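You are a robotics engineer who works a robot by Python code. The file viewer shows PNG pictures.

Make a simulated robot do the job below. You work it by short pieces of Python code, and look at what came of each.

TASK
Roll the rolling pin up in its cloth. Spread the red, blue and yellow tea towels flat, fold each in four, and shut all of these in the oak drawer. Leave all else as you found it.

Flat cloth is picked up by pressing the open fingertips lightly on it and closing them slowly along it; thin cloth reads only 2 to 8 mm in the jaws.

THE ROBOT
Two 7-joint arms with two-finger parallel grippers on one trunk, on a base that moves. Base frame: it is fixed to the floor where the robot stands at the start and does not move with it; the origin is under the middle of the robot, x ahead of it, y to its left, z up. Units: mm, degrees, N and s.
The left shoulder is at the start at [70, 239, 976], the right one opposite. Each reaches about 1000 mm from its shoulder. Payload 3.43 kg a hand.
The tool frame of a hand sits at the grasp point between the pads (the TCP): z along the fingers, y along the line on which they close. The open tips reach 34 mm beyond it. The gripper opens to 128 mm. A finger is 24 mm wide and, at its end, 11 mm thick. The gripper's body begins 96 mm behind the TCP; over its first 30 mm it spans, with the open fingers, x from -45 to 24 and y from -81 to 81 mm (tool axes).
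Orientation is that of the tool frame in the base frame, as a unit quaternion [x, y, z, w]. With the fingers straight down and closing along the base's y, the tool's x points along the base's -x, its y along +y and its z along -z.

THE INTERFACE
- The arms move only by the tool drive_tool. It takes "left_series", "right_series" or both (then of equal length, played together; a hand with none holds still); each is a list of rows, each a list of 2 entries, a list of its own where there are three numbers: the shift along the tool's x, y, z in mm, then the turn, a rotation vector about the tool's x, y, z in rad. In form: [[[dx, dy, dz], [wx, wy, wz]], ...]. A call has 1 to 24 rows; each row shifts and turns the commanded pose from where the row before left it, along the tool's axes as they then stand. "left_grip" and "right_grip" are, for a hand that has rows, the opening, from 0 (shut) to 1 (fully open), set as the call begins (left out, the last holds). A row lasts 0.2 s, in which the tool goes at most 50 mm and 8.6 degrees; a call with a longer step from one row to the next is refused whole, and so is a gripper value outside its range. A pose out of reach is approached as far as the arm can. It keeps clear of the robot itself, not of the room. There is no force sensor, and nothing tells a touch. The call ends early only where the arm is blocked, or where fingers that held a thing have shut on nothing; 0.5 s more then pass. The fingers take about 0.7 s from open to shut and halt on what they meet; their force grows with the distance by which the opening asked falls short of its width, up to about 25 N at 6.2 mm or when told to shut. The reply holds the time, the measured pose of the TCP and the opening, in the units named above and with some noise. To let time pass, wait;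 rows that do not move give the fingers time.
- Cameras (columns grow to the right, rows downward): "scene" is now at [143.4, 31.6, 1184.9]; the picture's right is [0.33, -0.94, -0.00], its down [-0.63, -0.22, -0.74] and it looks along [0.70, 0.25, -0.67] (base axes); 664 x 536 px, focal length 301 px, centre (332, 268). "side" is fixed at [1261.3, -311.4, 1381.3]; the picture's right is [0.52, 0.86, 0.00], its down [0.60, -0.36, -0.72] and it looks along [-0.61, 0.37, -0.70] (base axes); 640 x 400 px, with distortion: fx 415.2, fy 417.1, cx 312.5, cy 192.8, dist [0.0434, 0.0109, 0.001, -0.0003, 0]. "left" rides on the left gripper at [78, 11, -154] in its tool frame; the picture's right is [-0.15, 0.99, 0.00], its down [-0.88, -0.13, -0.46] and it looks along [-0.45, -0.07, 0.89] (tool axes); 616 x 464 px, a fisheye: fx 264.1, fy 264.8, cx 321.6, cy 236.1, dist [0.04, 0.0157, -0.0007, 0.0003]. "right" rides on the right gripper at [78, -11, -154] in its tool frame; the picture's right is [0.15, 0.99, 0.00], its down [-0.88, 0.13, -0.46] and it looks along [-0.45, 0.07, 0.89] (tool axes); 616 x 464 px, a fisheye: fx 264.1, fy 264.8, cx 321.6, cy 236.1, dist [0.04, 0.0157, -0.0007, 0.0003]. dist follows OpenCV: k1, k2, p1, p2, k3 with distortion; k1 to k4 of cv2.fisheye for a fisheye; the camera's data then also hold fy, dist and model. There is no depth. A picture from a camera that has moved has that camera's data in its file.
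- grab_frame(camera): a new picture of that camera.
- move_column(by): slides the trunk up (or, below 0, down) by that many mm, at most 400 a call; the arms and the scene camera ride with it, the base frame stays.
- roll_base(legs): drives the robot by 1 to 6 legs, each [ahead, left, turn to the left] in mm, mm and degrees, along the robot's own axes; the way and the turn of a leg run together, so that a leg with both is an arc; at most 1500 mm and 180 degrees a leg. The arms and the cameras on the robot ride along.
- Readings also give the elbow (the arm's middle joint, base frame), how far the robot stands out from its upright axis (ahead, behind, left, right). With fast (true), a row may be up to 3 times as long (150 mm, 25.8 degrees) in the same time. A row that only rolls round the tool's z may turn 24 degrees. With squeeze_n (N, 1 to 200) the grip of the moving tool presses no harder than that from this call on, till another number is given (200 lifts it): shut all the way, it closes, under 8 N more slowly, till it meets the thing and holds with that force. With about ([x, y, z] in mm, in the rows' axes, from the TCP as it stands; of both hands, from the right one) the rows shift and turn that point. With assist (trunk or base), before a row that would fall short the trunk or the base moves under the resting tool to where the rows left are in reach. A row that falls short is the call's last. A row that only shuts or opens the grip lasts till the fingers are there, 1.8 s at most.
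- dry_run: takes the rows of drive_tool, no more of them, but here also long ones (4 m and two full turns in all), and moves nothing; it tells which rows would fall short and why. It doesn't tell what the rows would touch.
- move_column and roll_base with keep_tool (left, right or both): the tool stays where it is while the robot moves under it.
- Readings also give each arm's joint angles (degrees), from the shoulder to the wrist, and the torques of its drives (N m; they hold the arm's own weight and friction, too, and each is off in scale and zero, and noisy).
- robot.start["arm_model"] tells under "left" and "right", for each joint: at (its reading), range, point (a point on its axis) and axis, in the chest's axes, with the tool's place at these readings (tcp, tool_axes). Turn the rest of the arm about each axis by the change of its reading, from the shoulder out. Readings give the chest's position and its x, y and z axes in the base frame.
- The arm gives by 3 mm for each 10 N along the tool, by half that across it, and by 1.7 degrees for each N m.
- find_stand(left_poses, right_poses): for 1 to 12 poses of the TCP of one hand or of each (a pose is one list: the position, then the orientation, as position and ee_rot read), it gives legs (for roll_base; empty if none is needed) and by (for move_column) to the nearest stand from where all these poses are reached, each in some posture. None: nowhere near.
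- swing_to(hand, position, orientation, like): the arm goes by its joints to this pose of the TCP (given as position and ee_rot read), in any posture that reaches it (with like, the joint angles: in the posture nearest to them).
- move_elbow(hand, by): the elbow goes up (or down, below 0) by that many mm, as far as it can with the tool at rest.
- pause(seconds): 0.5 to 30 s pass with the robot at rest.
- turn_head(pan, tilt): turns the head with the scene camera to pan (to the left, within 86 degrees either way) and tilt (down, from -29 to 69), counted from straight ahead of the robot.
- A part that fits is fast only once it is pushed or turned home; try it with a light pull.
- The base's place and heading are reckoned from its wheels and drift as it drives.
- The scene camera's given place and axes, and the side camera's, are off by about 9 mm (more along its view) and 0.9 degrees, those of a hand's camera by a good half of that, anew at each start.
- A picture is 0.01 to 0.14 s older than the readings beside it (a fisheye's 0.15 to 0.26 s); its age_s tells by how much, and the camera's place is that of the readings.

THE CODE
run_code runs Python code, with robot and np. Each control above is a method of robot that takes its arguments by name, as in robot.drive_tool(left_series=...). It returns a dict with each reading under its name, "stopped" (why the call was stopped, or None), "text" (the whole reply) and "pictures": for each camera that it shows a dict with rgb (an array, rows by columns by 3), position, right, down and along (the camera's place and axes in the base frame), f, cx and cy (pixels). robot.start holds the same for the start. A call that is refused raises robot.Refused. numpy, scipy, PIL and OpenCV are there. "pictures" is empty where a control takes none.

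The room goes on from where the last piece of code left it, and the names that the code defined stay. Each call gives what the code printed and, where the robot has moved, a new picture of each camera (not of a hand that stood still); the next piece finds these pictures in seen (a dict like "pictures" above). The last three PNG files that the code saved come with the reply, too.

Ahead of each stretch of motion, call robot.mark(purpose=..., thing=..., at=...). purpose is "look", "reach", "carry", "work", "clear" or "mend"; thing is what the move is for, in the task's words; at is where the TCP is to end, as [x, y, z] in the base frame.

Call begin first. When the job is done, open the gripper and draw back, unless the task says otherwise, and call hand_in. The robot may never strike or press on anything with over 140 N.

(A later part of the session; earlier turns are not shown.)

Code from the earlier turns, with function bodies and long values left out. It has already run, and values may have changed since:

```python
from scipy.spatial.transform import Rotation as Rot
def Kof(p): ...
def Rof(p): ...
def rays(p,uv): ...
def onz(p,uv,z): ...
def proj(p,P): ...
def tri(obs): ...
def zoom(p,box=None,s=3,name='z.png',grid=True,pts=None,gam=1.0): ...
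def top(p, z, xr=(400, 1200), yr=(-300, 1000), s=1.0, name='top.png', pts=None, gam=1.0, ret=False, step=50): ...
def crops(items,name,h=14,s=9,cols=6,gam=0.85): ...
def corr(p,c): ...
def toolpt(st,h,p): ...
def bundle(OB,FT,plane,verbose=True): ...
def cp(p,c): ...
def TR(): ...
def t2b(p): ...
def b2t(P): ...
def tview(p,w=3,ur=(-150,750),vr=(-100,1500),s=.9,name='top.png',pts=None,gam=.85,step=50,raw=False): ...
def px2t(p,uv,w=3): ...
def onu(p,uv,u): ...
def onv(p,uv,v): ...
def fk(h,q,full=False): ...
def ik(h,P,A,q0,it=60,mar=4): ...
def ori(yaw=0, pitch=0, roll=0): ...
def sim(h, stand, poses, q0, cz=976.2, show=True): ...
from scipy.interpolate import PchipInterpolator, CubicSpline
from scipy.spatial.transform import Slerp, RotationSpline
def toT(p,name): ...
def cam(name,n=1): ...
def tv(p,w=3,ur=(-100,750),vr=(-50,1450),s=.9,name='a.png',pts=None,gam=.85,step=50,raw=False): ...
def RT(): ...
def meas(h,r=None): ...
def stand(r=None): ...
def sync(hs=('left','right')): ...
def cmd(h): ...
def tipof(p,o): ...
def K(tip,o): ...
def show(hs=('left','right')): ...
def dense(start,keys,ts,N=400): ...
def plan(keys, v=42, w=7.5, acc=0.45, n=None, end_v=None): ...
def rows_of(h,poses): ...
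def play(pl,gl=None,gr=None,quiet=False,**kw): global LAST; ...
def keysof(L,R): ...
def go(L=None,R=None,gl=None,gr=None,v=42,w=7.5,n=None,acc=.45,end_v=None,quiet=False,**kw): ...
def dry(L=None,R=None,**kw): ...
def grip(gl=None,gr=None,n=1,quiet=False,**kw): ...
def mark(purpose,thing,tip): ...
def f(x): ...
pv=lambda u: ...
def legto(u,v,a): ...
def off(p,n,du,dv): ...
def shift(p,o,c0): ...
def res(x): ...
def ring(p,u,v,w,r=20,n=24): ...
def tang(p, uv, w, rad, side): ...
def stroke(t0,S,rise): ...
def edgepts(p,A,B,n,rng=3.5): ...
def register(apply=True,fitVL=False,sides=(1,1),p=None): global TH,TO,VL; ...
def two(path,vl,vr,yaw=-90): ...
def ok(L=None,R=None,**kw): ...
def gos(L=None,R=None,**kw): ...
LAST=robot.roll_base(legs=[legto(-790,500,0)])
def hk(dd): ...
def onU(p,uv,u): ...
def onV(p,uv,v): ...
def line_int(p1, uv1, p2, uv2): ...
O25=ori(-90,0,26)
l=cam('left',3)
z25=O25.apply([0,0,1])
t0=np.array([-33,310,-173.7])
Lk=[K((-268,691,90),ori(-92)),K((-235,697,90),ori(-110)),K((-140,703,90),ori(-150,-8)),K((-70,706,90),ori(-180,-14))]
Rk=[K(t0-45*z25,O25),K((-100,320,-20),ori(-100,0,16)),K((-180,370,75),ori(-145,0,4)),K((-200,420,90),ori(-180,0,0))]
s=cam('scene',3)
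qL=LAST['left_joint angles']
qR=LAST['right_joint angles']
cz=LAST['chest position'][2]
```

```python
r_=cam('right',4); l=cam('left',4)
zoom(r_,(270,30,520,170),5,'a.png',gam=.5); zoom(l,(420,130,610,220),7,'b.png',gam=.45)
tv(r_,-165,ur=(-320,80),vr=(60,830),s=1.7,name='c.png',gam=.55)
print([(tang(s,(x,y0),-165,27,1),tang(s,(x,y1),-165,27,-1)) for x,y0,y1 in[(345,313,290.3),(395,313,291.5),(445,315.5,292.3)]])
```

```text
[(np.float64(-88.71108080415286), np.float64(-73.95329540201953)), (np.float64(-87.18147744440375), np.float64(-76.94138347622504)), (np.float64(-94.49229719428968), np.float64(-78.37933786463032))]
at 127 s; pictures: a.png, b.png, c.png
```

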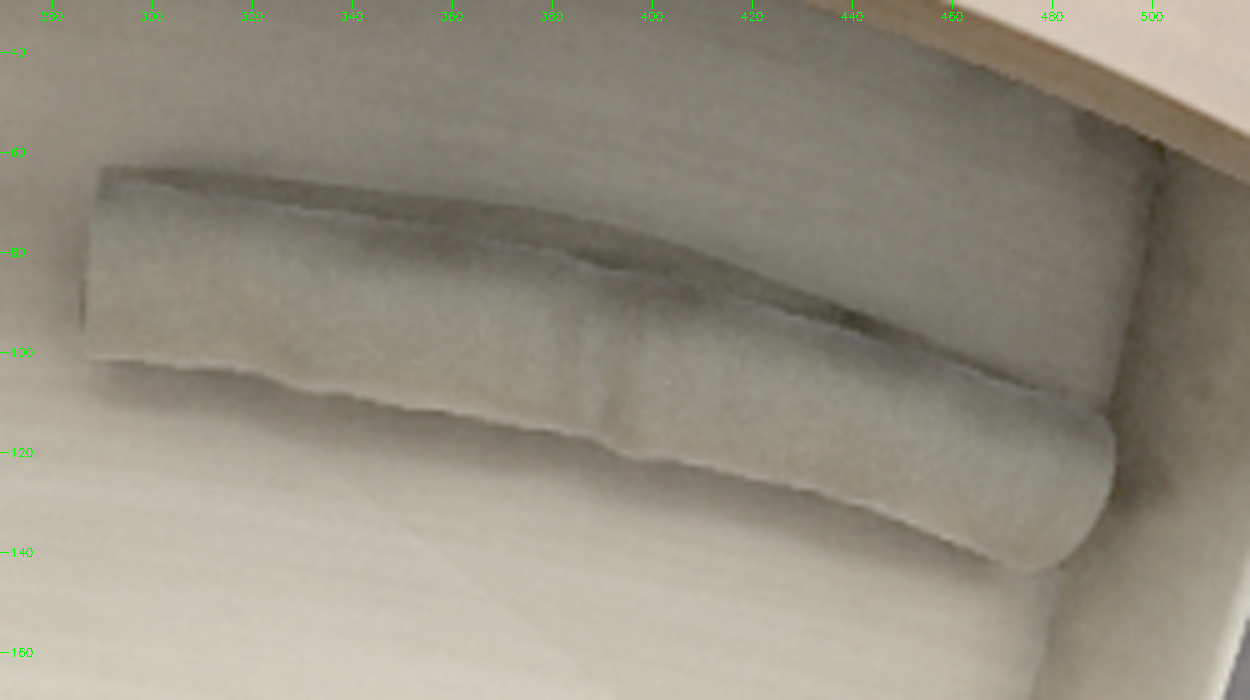

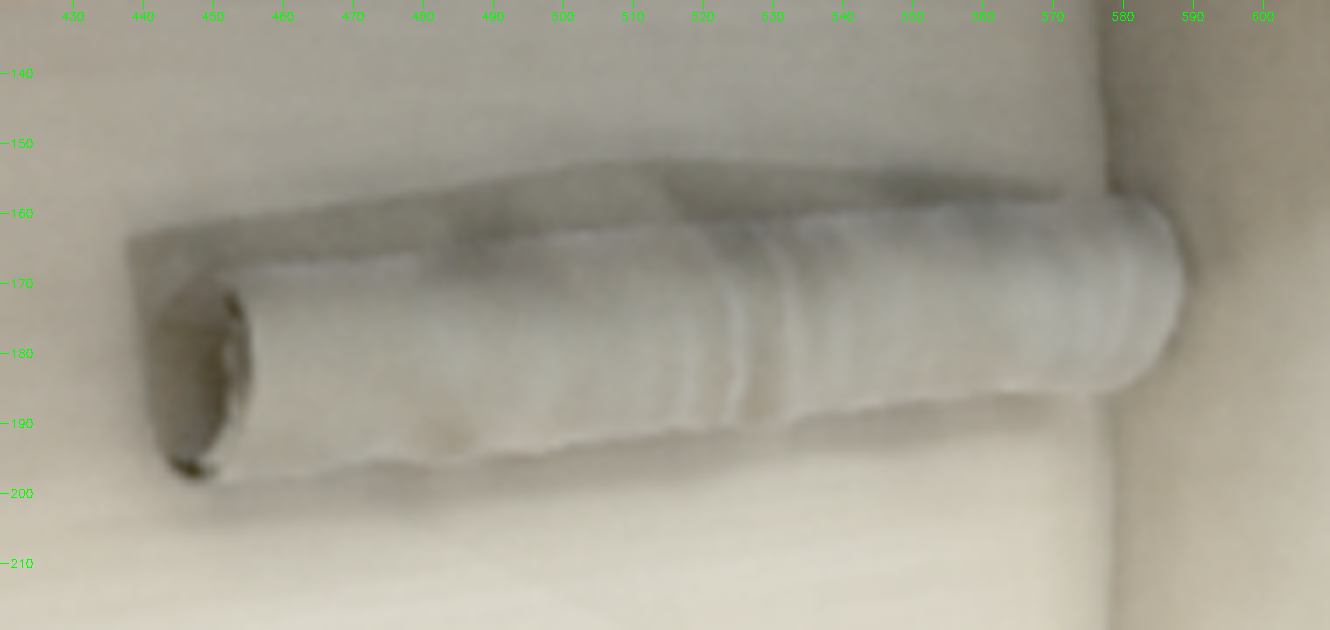

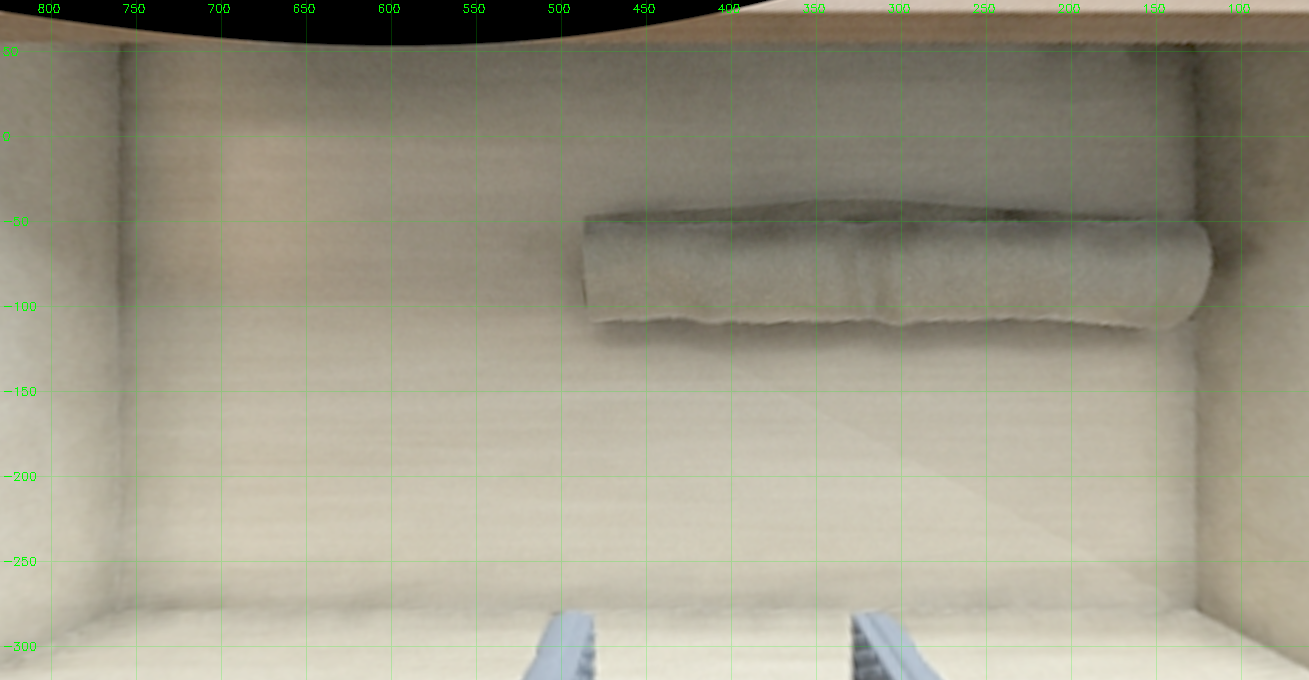

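```python
TB=35.; OB_=ori(-180,-TB)
tt=np.array([np.cos(np.radians(TB)),0,np.sin(np.radians(TB))]); nn=np.array([-tt[2],0,tt[0]])
def tipstroke(C0,R,end=-30,rr=25.5,o0=9):
    C0=np.array(C0,float); out=[]
    for s_ in np.linspace(0,o0+12,3): out.append(C0+[s_,0,0]+R*nn+(s_-o0)*tt)
    for a in np.linspace(TB,end,6)[1:]:
        out.append(C0+[o0+12+rr*np.radians(TB-a),0,0]+R*np.array([-np.sin(np.radians(a)),0,np.cos(np.radians(a))])+12*tt)
    return out
T1=tipstroke((-80,305,-168),23.5); print(np.array(T1))
mark('mend','rolled-up rolling pin',K(T1[0],OB_)[0])
gos(R=[K((-150,335,-20),ori(-180,-22)),K(T1[0]+35*nn,OB_),K(T1[0]+6*nn,OB_)],gr=128,end_v=.25)
gos(R=[K(T1[0],OB_)],v=4)
```

```text
[[-100.9  305.  -153.9]
 [ -81.8  305.  -147.9]
 [ -62.6  305.  -141.9]
 [ -52.2  305.  -139.3]
 [ -41.3  305.  -137.9]
 [ -30.2  305.  -137.7]
 [ -19.2  305.  -138.6]
 [  -8.5  305.  -140.8]]
10 rows
right tip [-103.7  305.1 -148.8] err [0.6 0.1 0.2] [-0.1  0.1  0. ] gap 128.0 q [86, 34, -125, 106, -149, 57, 103] tq [25.47, 1.3, 8.93, 0.64, -0.83, 0.64, 0.03]
stand [-785.2  497.2   -0.1] chest [-201.4, -75.9, 1116.8] t 130.7
3 rows
right tip [-100.6  305.1 -154.3] err [ 0.3  0.2 -0.4] [-0.1  0.1  0. ] gap 128.0 q [85, 34, -124, 105, -149, 56, 103] tq [25.59, 0.87, 9.32, 0.54, -0.88, 0.4, -0.02]
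stand [-785.2  497.2   -0.1] chest [-201.3, -76.0, 1116.8] t 131.7
at 132 s; pictures: scene, right, side
```

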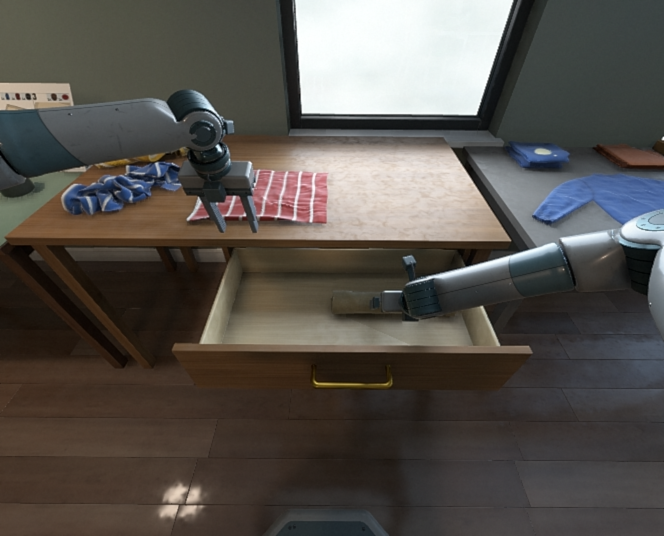

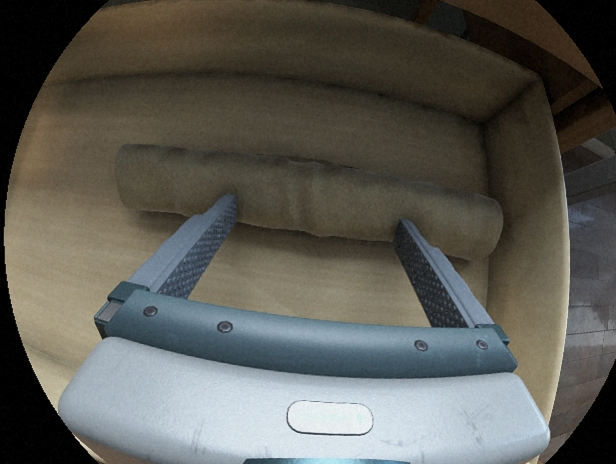

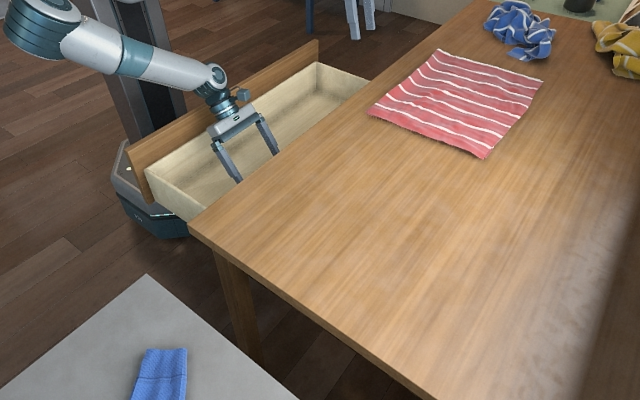

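```python
show(('right',))
r_=cam('right',4); l=cam('left',4); s=cam('scene',4)
pts=np.vstack([ring(r_,-80,v,-168,26,16) for v in(236,374)])
zoom(r_,(180,120,440,280),5,'a.png',gam=.55,pts=pts); zoom(l,(420,130,610,220),7,'b.png',gam=.45,pts=ring(l,-80,486,-168,26,16))
zoom(s,(320,260,420,330),9,'c.png',gam=.55,pts=ring(s,-80,486,-168,26,16))
```

```text
right tip [-100.6  305.1 -154.3] err [ 0.3  0.2 -0.4] [-0.1  0.1  0. ] gap 128.0 q [85, 34, -124, 105, -149, 56, 103] tq [25.59, 0.87, 9.32, 0.54, -0.88, 0.4, -0.02]
stand [-785.2  497.2   -0.1] chest [-201.3, -76.0, 1116.8] t 131.7
at 132 s; pictures: a.png, b.png, c.png
```

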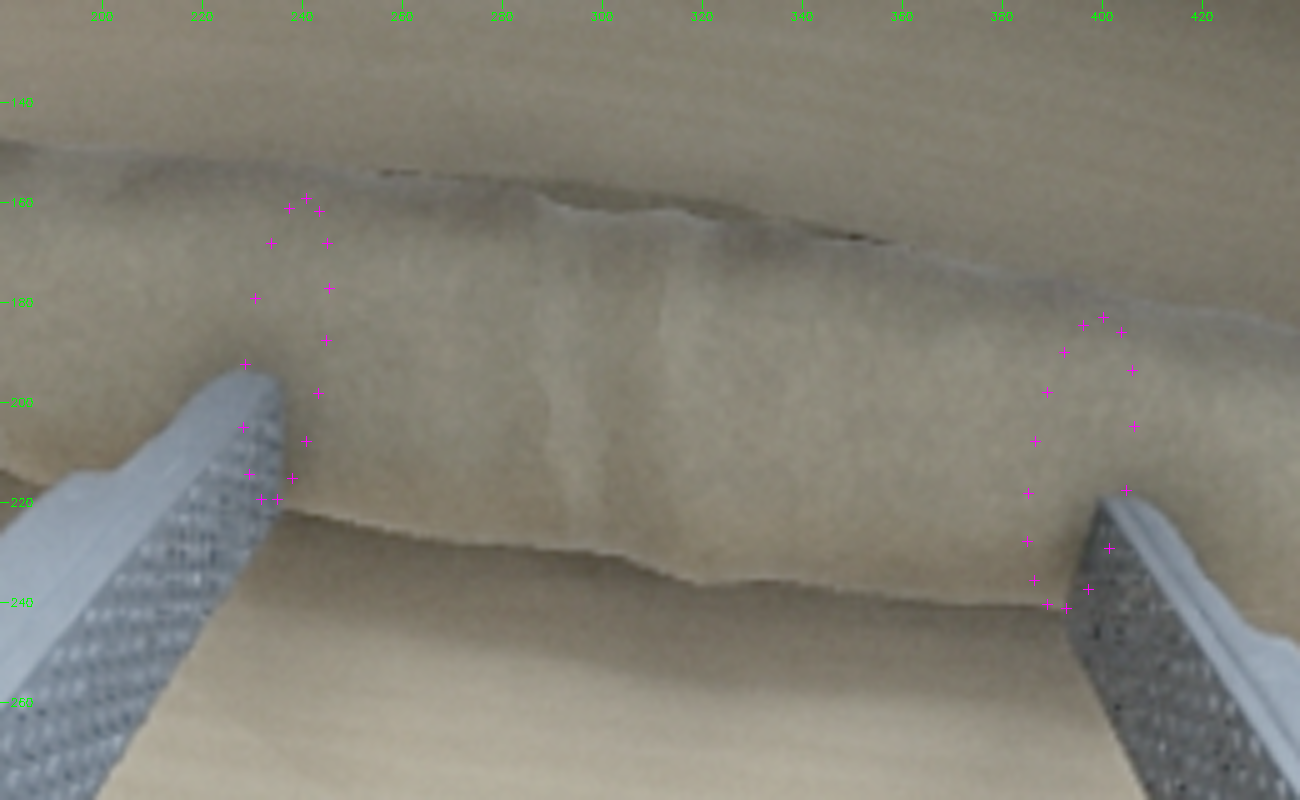

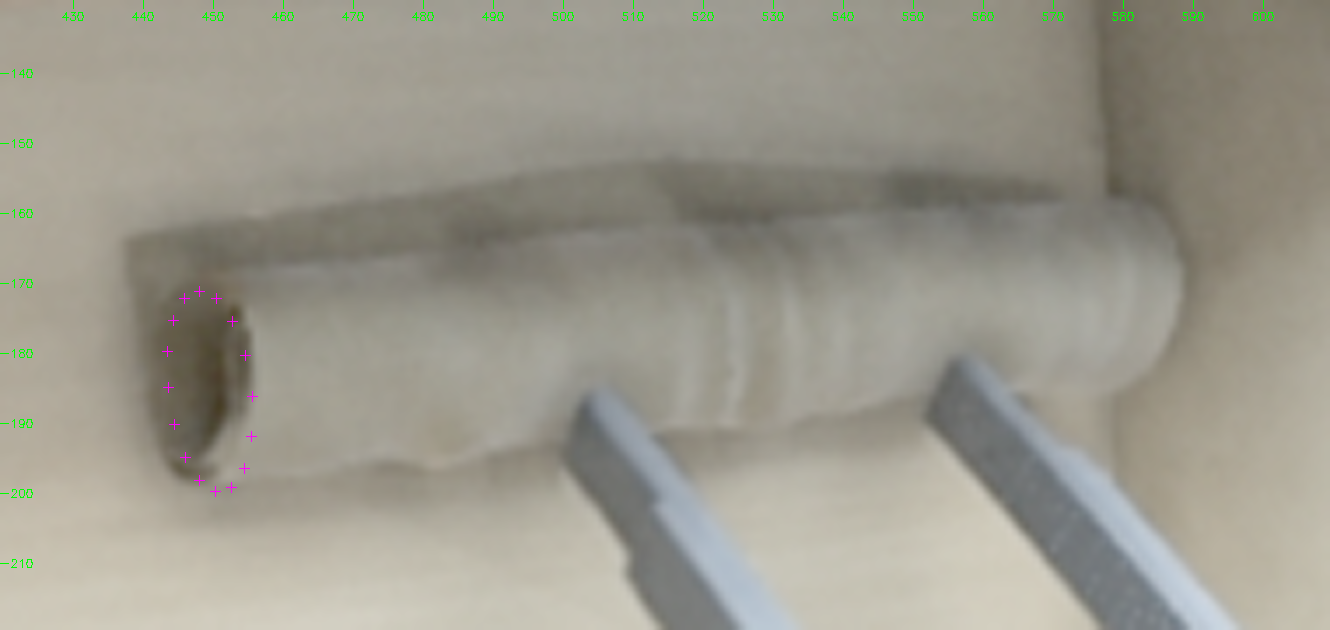

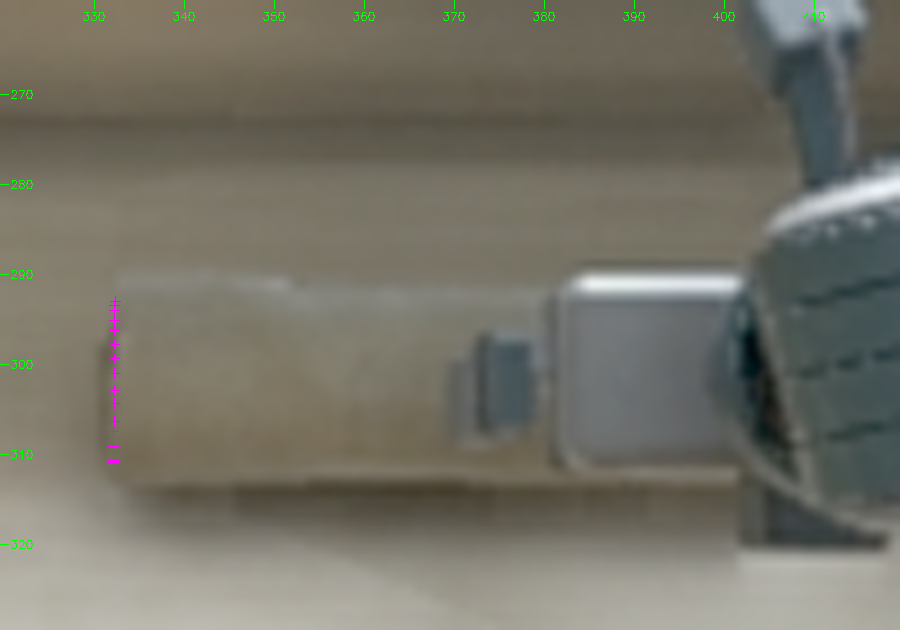

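```python
T1=tipstroke((-78,305,-170.5),23.3,end=-32)
mark('mend','rolled-up rolling pin',K(T1[-1],OB_)[0])
gos(R=[K(t,OB_) for t in T1],v=10)
r_=cam('right',4); l=cam('left',4)
zoom(l,(420,110,610,220),7,'b.png',gam=.45,pts=ring(l,-27,486,-168,26,16))
```

```text
12 rows
right tip [  -5.1  305.4 -144.4] err [ 0.   0.4 -0.5] [-0.1  0.2  0. ] gap 128.0 q [87, 28, -125, 87, -137, 45, 92] tq [28.81, 0.74, 9.48, -1.74, -0.8, 0.33, 0.02]
stand [-785.2  497.2   -0.1] chest [-201.0, -75.7, 1117.1] t 134.4
at 135 s; pictures: scene, right, side, b.png
```

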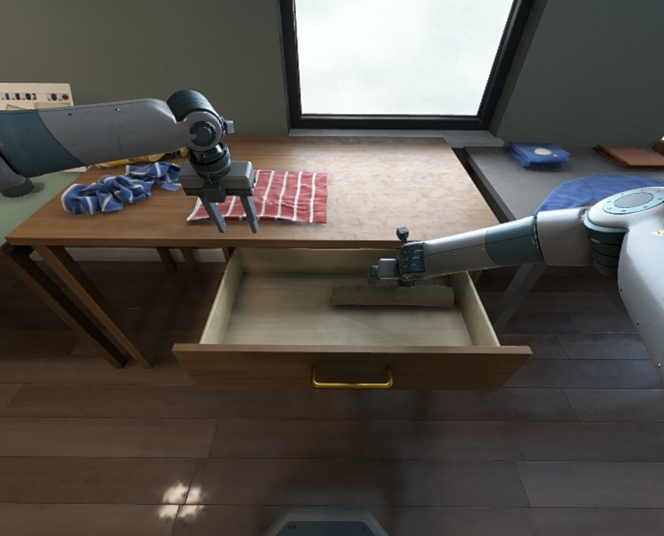

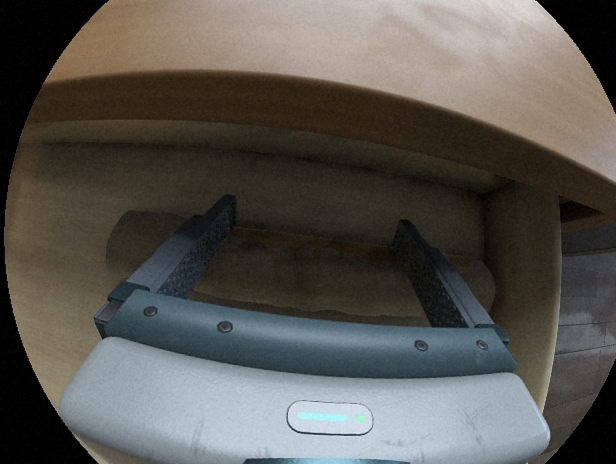

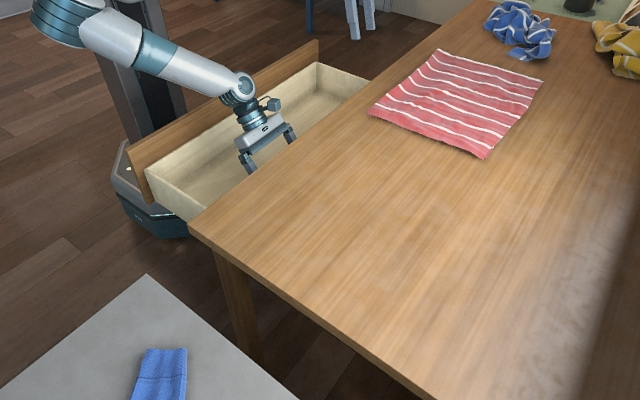

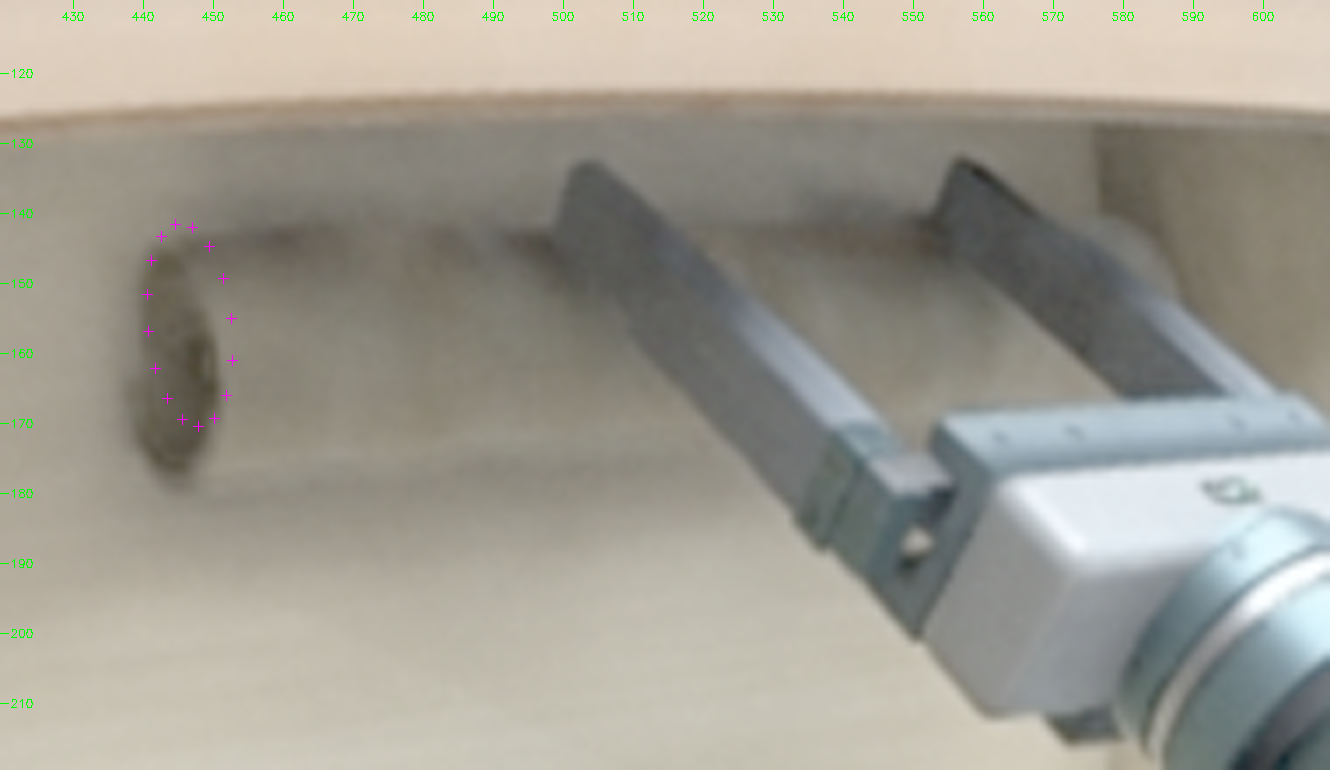

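```python
mark('clear','rolled-up rolling pin',(-110,320,-30))
gos(R=[K((-9,305,-126),OB_),K((-50,308,-95),OB_),K((-95,320,-55),ori(-180,-25))],v=26)
r_=cam('right',5); l=cam('left',5); s=cam('scene',5)
zoom(l,(420,110,610,220),7,'b.png',gam=.45,pts=ring(l,-38,486,-168,26,16))
zoom(r_,(130,60,530,240),3,'a.png',gam=.45)
zoom(s,(320,260,470,330),8,'c.png',gam=.5,pts=ring(s,-38,486,-168,26,16))
```

```text
7 rows
right tip [-95.  320.3 -55. ] err [-0.1  0.3 -0.1] [-0.1 -0.1  0. ] gap 128.0 q [100, 32, -124, 106, -119, 55, 88] tq [27.76, -0.08, 10.03, -0.62, -0.49, 0.43, 0.0]
stand [-785.2  497.2   -0.1] chest [-201.1, -75.9, 1115.4] t 136.6
at 137 s; pictures: scene, right, side, b.png, a.png, c.png
```

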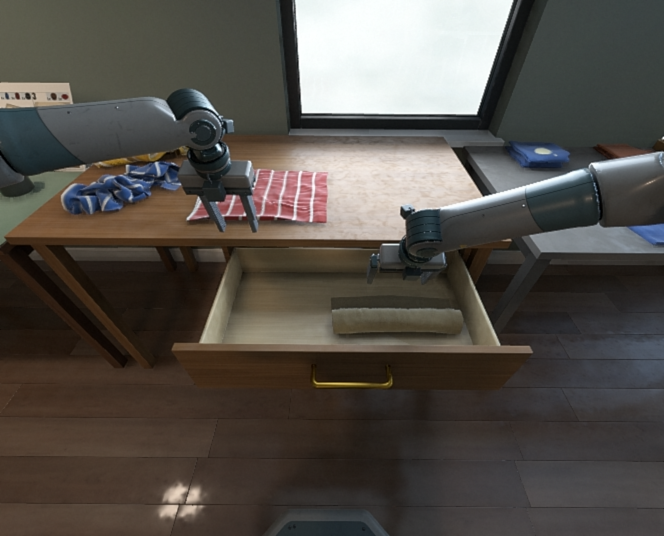

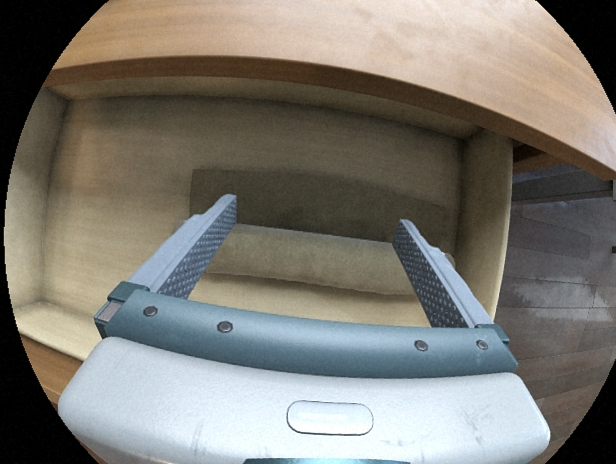

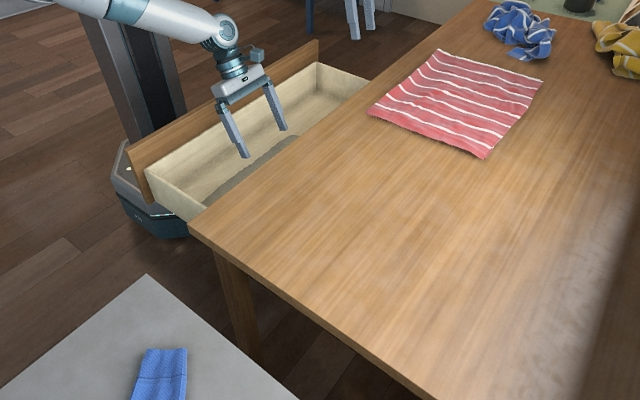

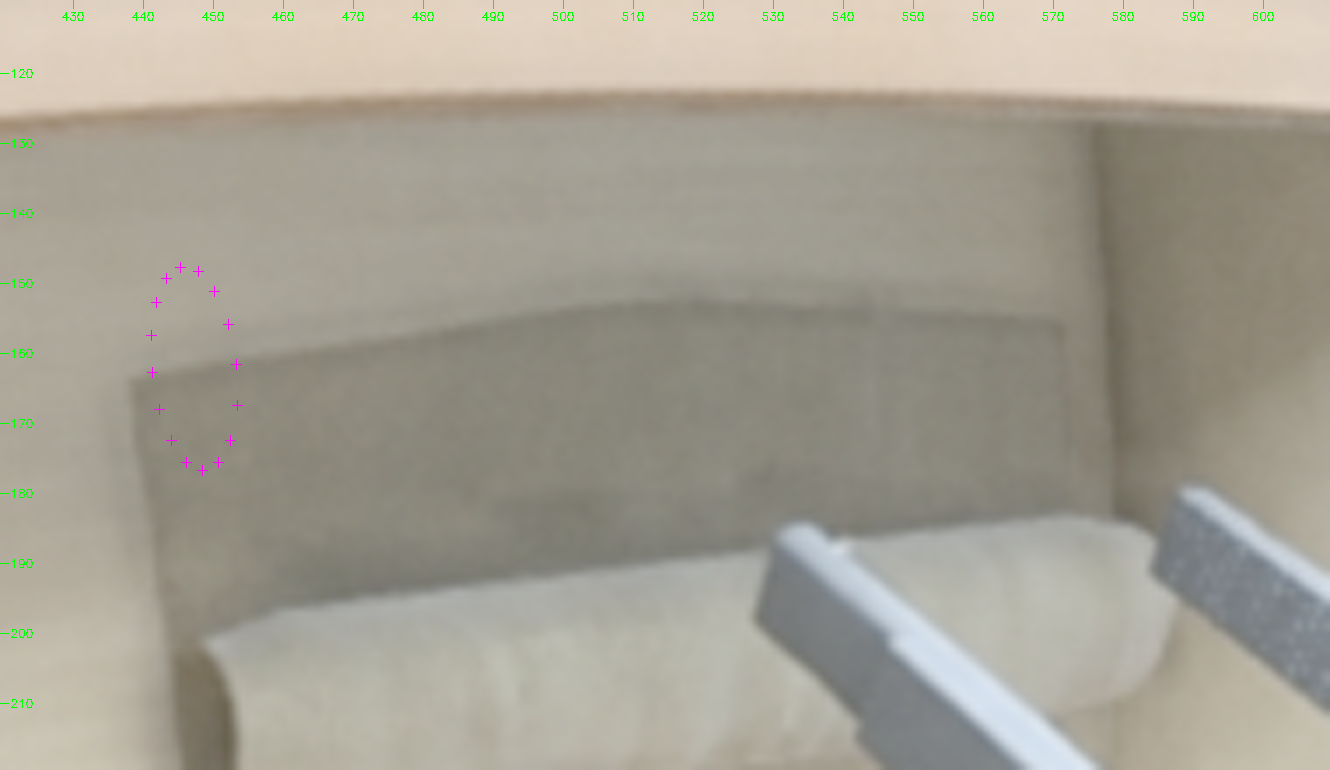

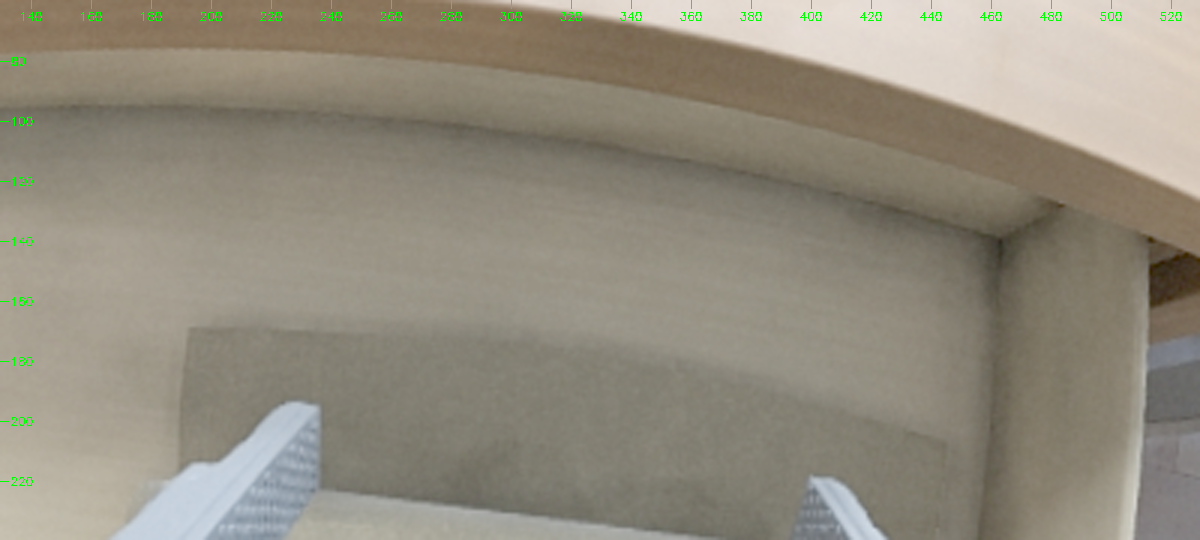

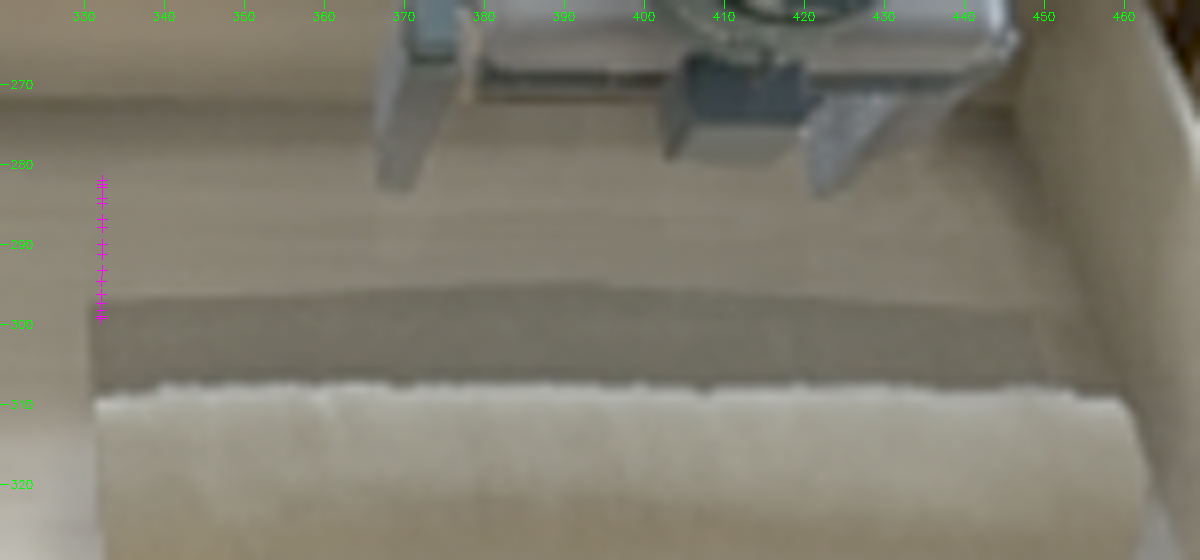

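```python
zoom(l,(420,140,616,250),7,'b.png',gam=.45,pts=ring(l,-147,486,-168,26,16))
tv(r_,-168,ur=(-320,80),vr=(60,600),s=2.2,name='a.png',gam=.5)
zoom(s,(320,285,480,350),8,'c.png',gam=.5,pts=ring(s,-147,486,-168,26,16))
print(onz(s,[(331,297.5),(390,295),(449,298.5)],-191))
```

```text
[[ -45.5  489.7 -191. ]
 [ -33.6  308.3 -191. ]
 [ -45.6  130.2 -191. ]]
at 137 s; pictures: b.png, a.png, c.png
```

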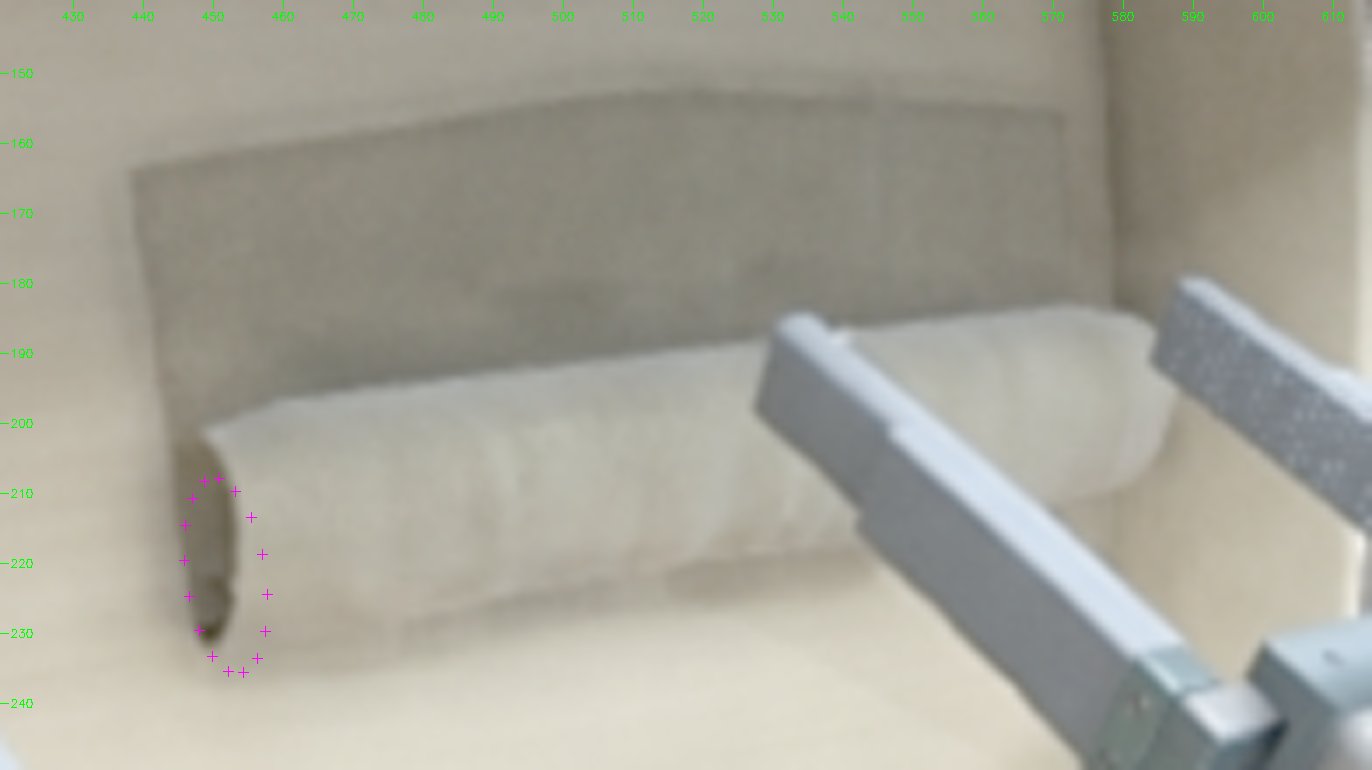

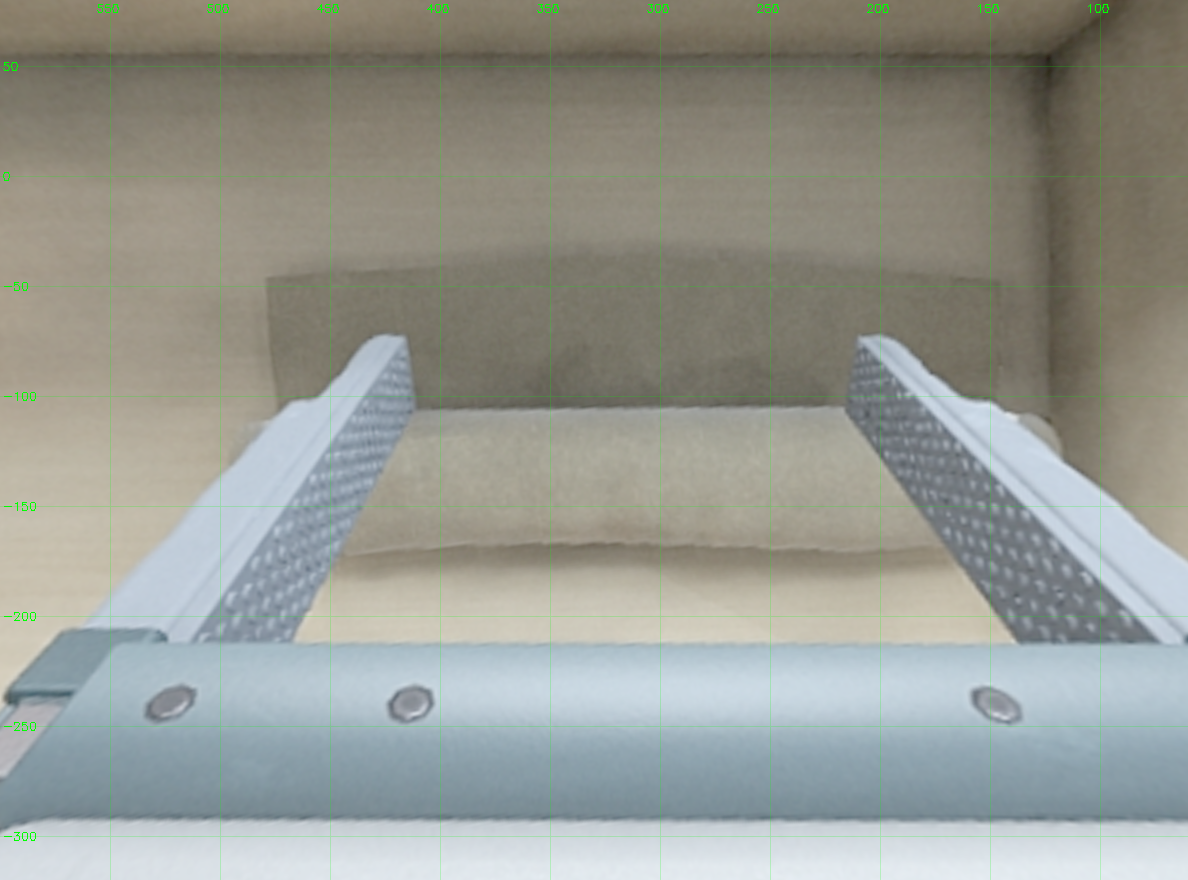

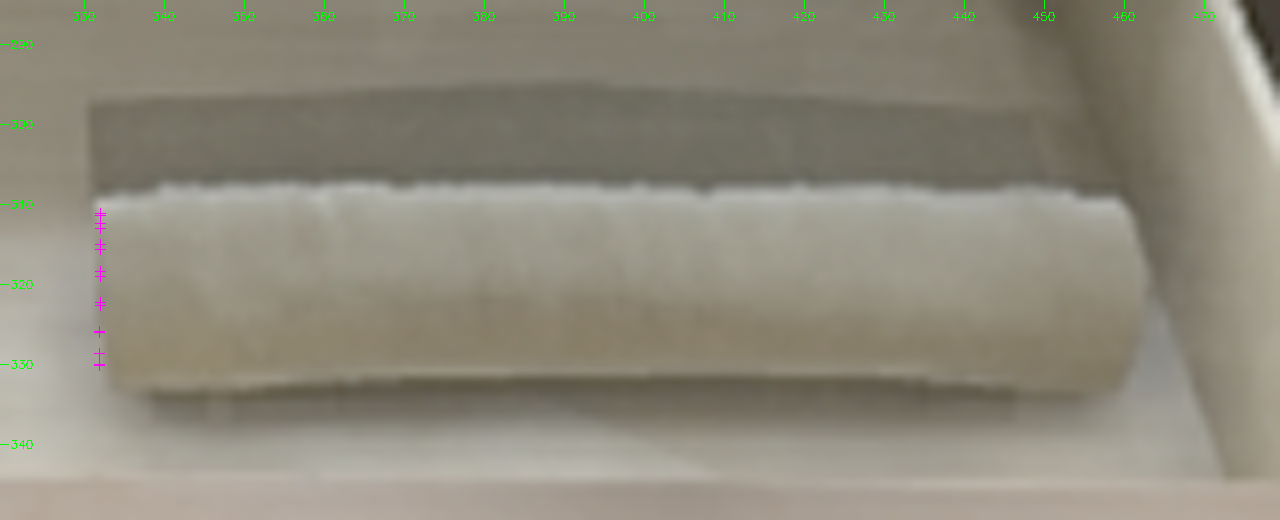

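```python
def prof(C0,R,seq,rr=25.5,o0=9):
    # seq rows: (arc length on finger, contact angle alpha, tilt); returns tip keys
    out=[]; a0=seq[0][1]
    for l_,a,tl in seq:
        s_=rr*(l_/24.5+np.radians(a0-a)); A=np.radians(a); T=np.radians(tl)
        P=np.array(C0,float)+[s_,0,0]+R*np.array([-np.sin(A),0,np.cos(A)])
        t=np.array([np.cos(T),0,np.sin(T)]); z=np.array([np.sin(T),0,-np.cos(T)])
        tip=P-(o0-min(l_,o0+12))*t+max(0,l_-o0-12)*z
        out.append((tip,ori(-180,-tl),s_))
    return out
SEQ=[(0,10,10),(10,13,13),(21,17,17),(21,2,24),(21,-13,31),(21,-28,38),(21,-45,45),(36,-43,47),(51,-42,48)]
PP=prof((-143,307,-168),24.5,SEQ)
for p in PP: print(p[0],round(p[2],1))
print(ok(R=[K(PP[0][0]+[0,0,20],PP[0][1])]+[K(p[0],p[1]) for p in PP]))
mark('mend','rolled-up rolling pin',K(PP[0][0],PP[0][1])[0])
gos(R=[K(PP[0][0]+[0,0,35],PP[0][1]),K(PP[0][0]+[0,0,5],PP[0][1])],v=30,end_v=.3)
gos(R=[K(PP[0][0]+[0,0,-3],PP[0][1])],v=4)
```

```text
[-156.1  307.  -145.4] 0.0
[-138.5  307.  -143.9] 9.1
[-119.9  307.  -141.1] 18.7
[-107.5  307.  -138.6] 25.4
[ -95.1  307.  -137.9] 32.1
[ -83.3  307.  -139. ] 38.8
[ -70.9  307.  -142.2] 46.3
[ -46.1  307.  -151.5] 61.1
[ -20.1  307.  -160.9] 76.2
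10 rows; right hand would fall short: row 9 (row 9: joint 5 at its end (1 is at the shoulder); short by 6.0 mm and 1.0 degrees; another posture of the arm reaches the last pose; with assist the robot looks for a place from which the rows are in reach)
False
6 rows
right tip [-156.   307.  -140.8] err [ 0.1  0.1 -0.4] [-0.2 -0.   0.1] gap 128.0 q [92, 32, -124, 101, -107, 55, 76] tq [27.01, 0.25, 9.22, -0.34, -0.46, 0.23, 0.05]
stand [-785.2  497.2   -0.1] chest [-201.2, -75.9, 1113.1] t 138.3
4 rows
right tip [-155.7  307.2 -148.3] err [0.4 0.3 0.1] [-0.2 -0.   0.1] gap 128.0 q [91, 32, -124, 100, -107, 55, 76] tq [26.99, -0.32, 8.87, -0.32, -0.46, 0.15, 0.04]
stand [-785.2  497.2   -0.1] chest [-201.2, -75.9, 1113.1] t 139.3
at 139 s; pictures: scene, right, side
```

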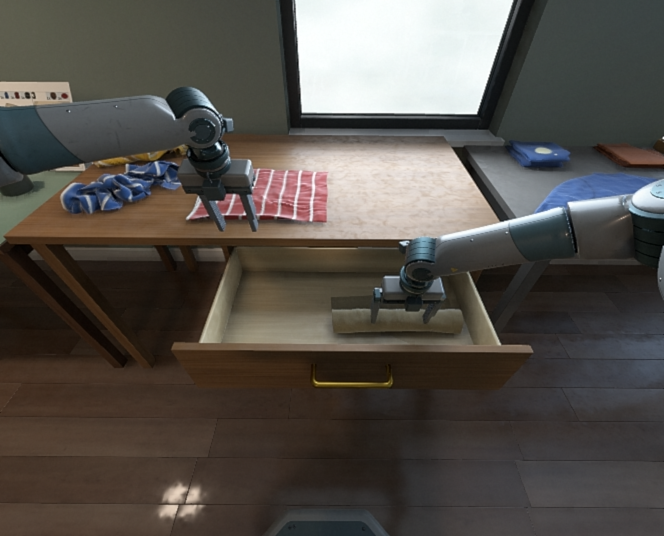

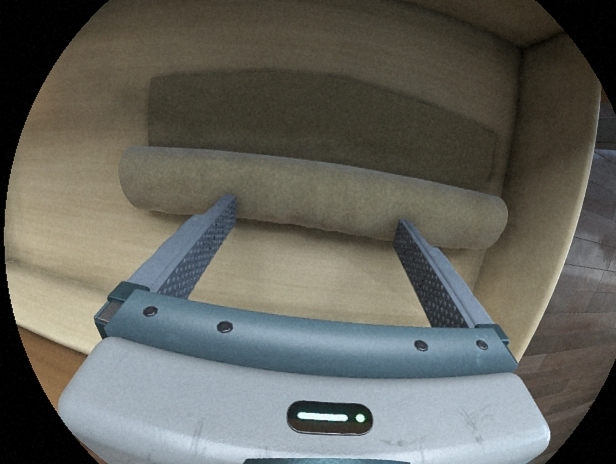

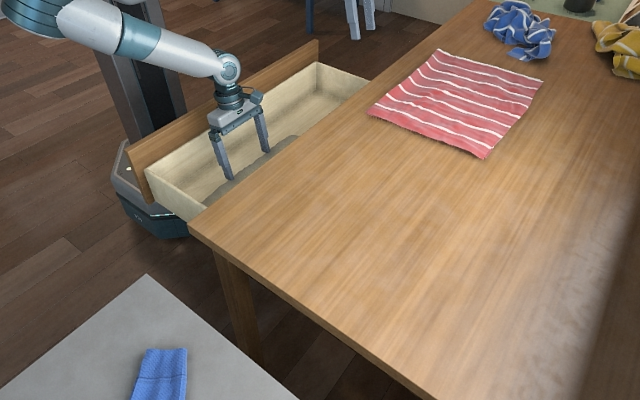

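```python
SEQ=[(0,10,10),(10,12,12),(21,16,16),(21,1,22),(21,-14,28),(21,-30,34),(21,-50,40),(35,-48,42),(49,-46,44)]
PP=prof((-141,307,-171),22.5,SEQ); print([ (p[0].round(1).tolist(),round(p[2])) for p in PP])
gos(R=[K(PP[0][0],PP[0][1])],v=3)
mark('mend','rolled-up rolling pin',K(PP[-1][0],PP[-1][1])[0])
gos(R=[K(p[0],p[1]) for p in PP[1:]],v=11,w=4)
l=cam('left',5); zoom(l,(420,130,616,240),7,'b.png',gam=.45,pts=ring(l,-65,486,-169,26,16))
```

```text
[([-153.8, 307.0, -150.4], 0), ([-135.2, 307.0, -148.8], 10), ([-116.5, 307.0, -146.1], 19), ([-104.4, 307.0, -144.0], 26), ([-92.4, 307.0, -143.5], 33), ([-80.1, 307.0, -144.8], 40), ([-66.0, 307.0, -148.8], 49), ([-43.8, 307.0, -158.3], 62), ([-20.8, 307.0, -167.2], 76)]
3 rows
right tip [-153.6  307.2 -150.5] err [ 0.2  0.3 -0.1] [-0.2 -0.   0.1] gap 128.0 q [91, 32, -124, 100, -107, 54, 76] tq [26.86, -0.15, 9.76, -0.66, -0.31, 0.15, 0.0]
stand [-785.2  497.2   -0.1] chest [-201.2, -75.9, 1113.1] t 140.1
Traceback (most recent call last):
  File "code40", line 9, in gos
    if not ok(L,R,**kw): raise RuntimeError('not in reach; nothing moved')
           ~~^^^^^^^^^^
  File "code40", line 3, in ok
    pl=plan(keysof(L,R),**{k:v for k,v in kw.items() if k in('v','w','acc','n','end_v')}); n=len(next(iter(pl.values()))); idx=sorted(set(np.linspace(0,n-1,min(n,24)).round().astype(int)))
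  File "code10", line 67, in plan
    Dn={h:dense(cmd(h),keys[h],ts,N) for h in hs}
          ~~~~~^^^^^^^^^^^^^^^^^^^^^
  File "code10", line 58, in dense
    sl=Slerp(ts,Rot.from_quat([o.as_quat() for o in Os]))(s)
ValueError: Interpolation times must be within the range [0.0, 0.9999999999999999], both inclusive.
at 140 s; pictures: scene, side
```

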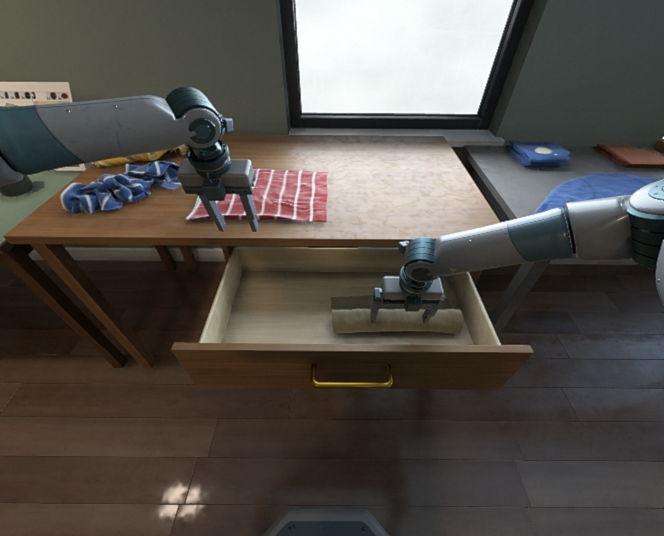

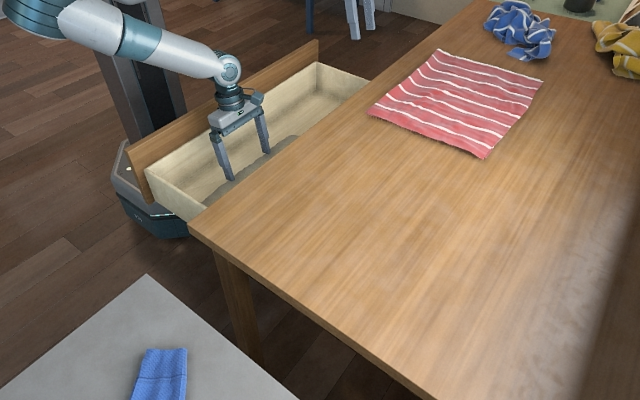

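```python
def dense(start,keys,ts,N=400):
    ts=np.array(ts,float); ts[-1]=1.0
    P=np.array([start[0]]+[k[0] for k in keys]); Os=[start[1]]+[k[1] for k in keys]
    s=np.clip(np.linspace(0,1,N+1),0,1); pos=PchipInterpolator(ts,P)(s)
    sl=Slerp(ts,Rot.from_quat([o.as_quat() for o in Os]))(s)
    return pos,sl
r2_=cam('right',5); l2=cam('left',5); s2=cam('scene',5)
zoom(l2,(420,160,616,260),7,'b.png',gam=.45,pts=ring(l2,-141,486,-170,26,16))
zoom(r2_,(100,110,530,270),3,'a.png',gam=.5,pts=np.vstack([ring(r2_,-141,v,-170,26,16) for v in(236,376)]))
# floor height from the tail corners, seen by three cameras
print(tri([(l,(438,163.5)),(s,(330.7,297.3)),(r_,(193,168.7))]),tri([(l,(571.5,155.7)),(s,(448.7,298.3)),(r_,(445,207))]))
```

```text
(array([ -39.8,  491.4, -197.1]), array([1.1, 0.7, 1.3])) (array([ -41. ,  128.5, -197.9]), array([1.5, 1.6, 1.8]))
at 140 s; pictures: b.png, a.png
```

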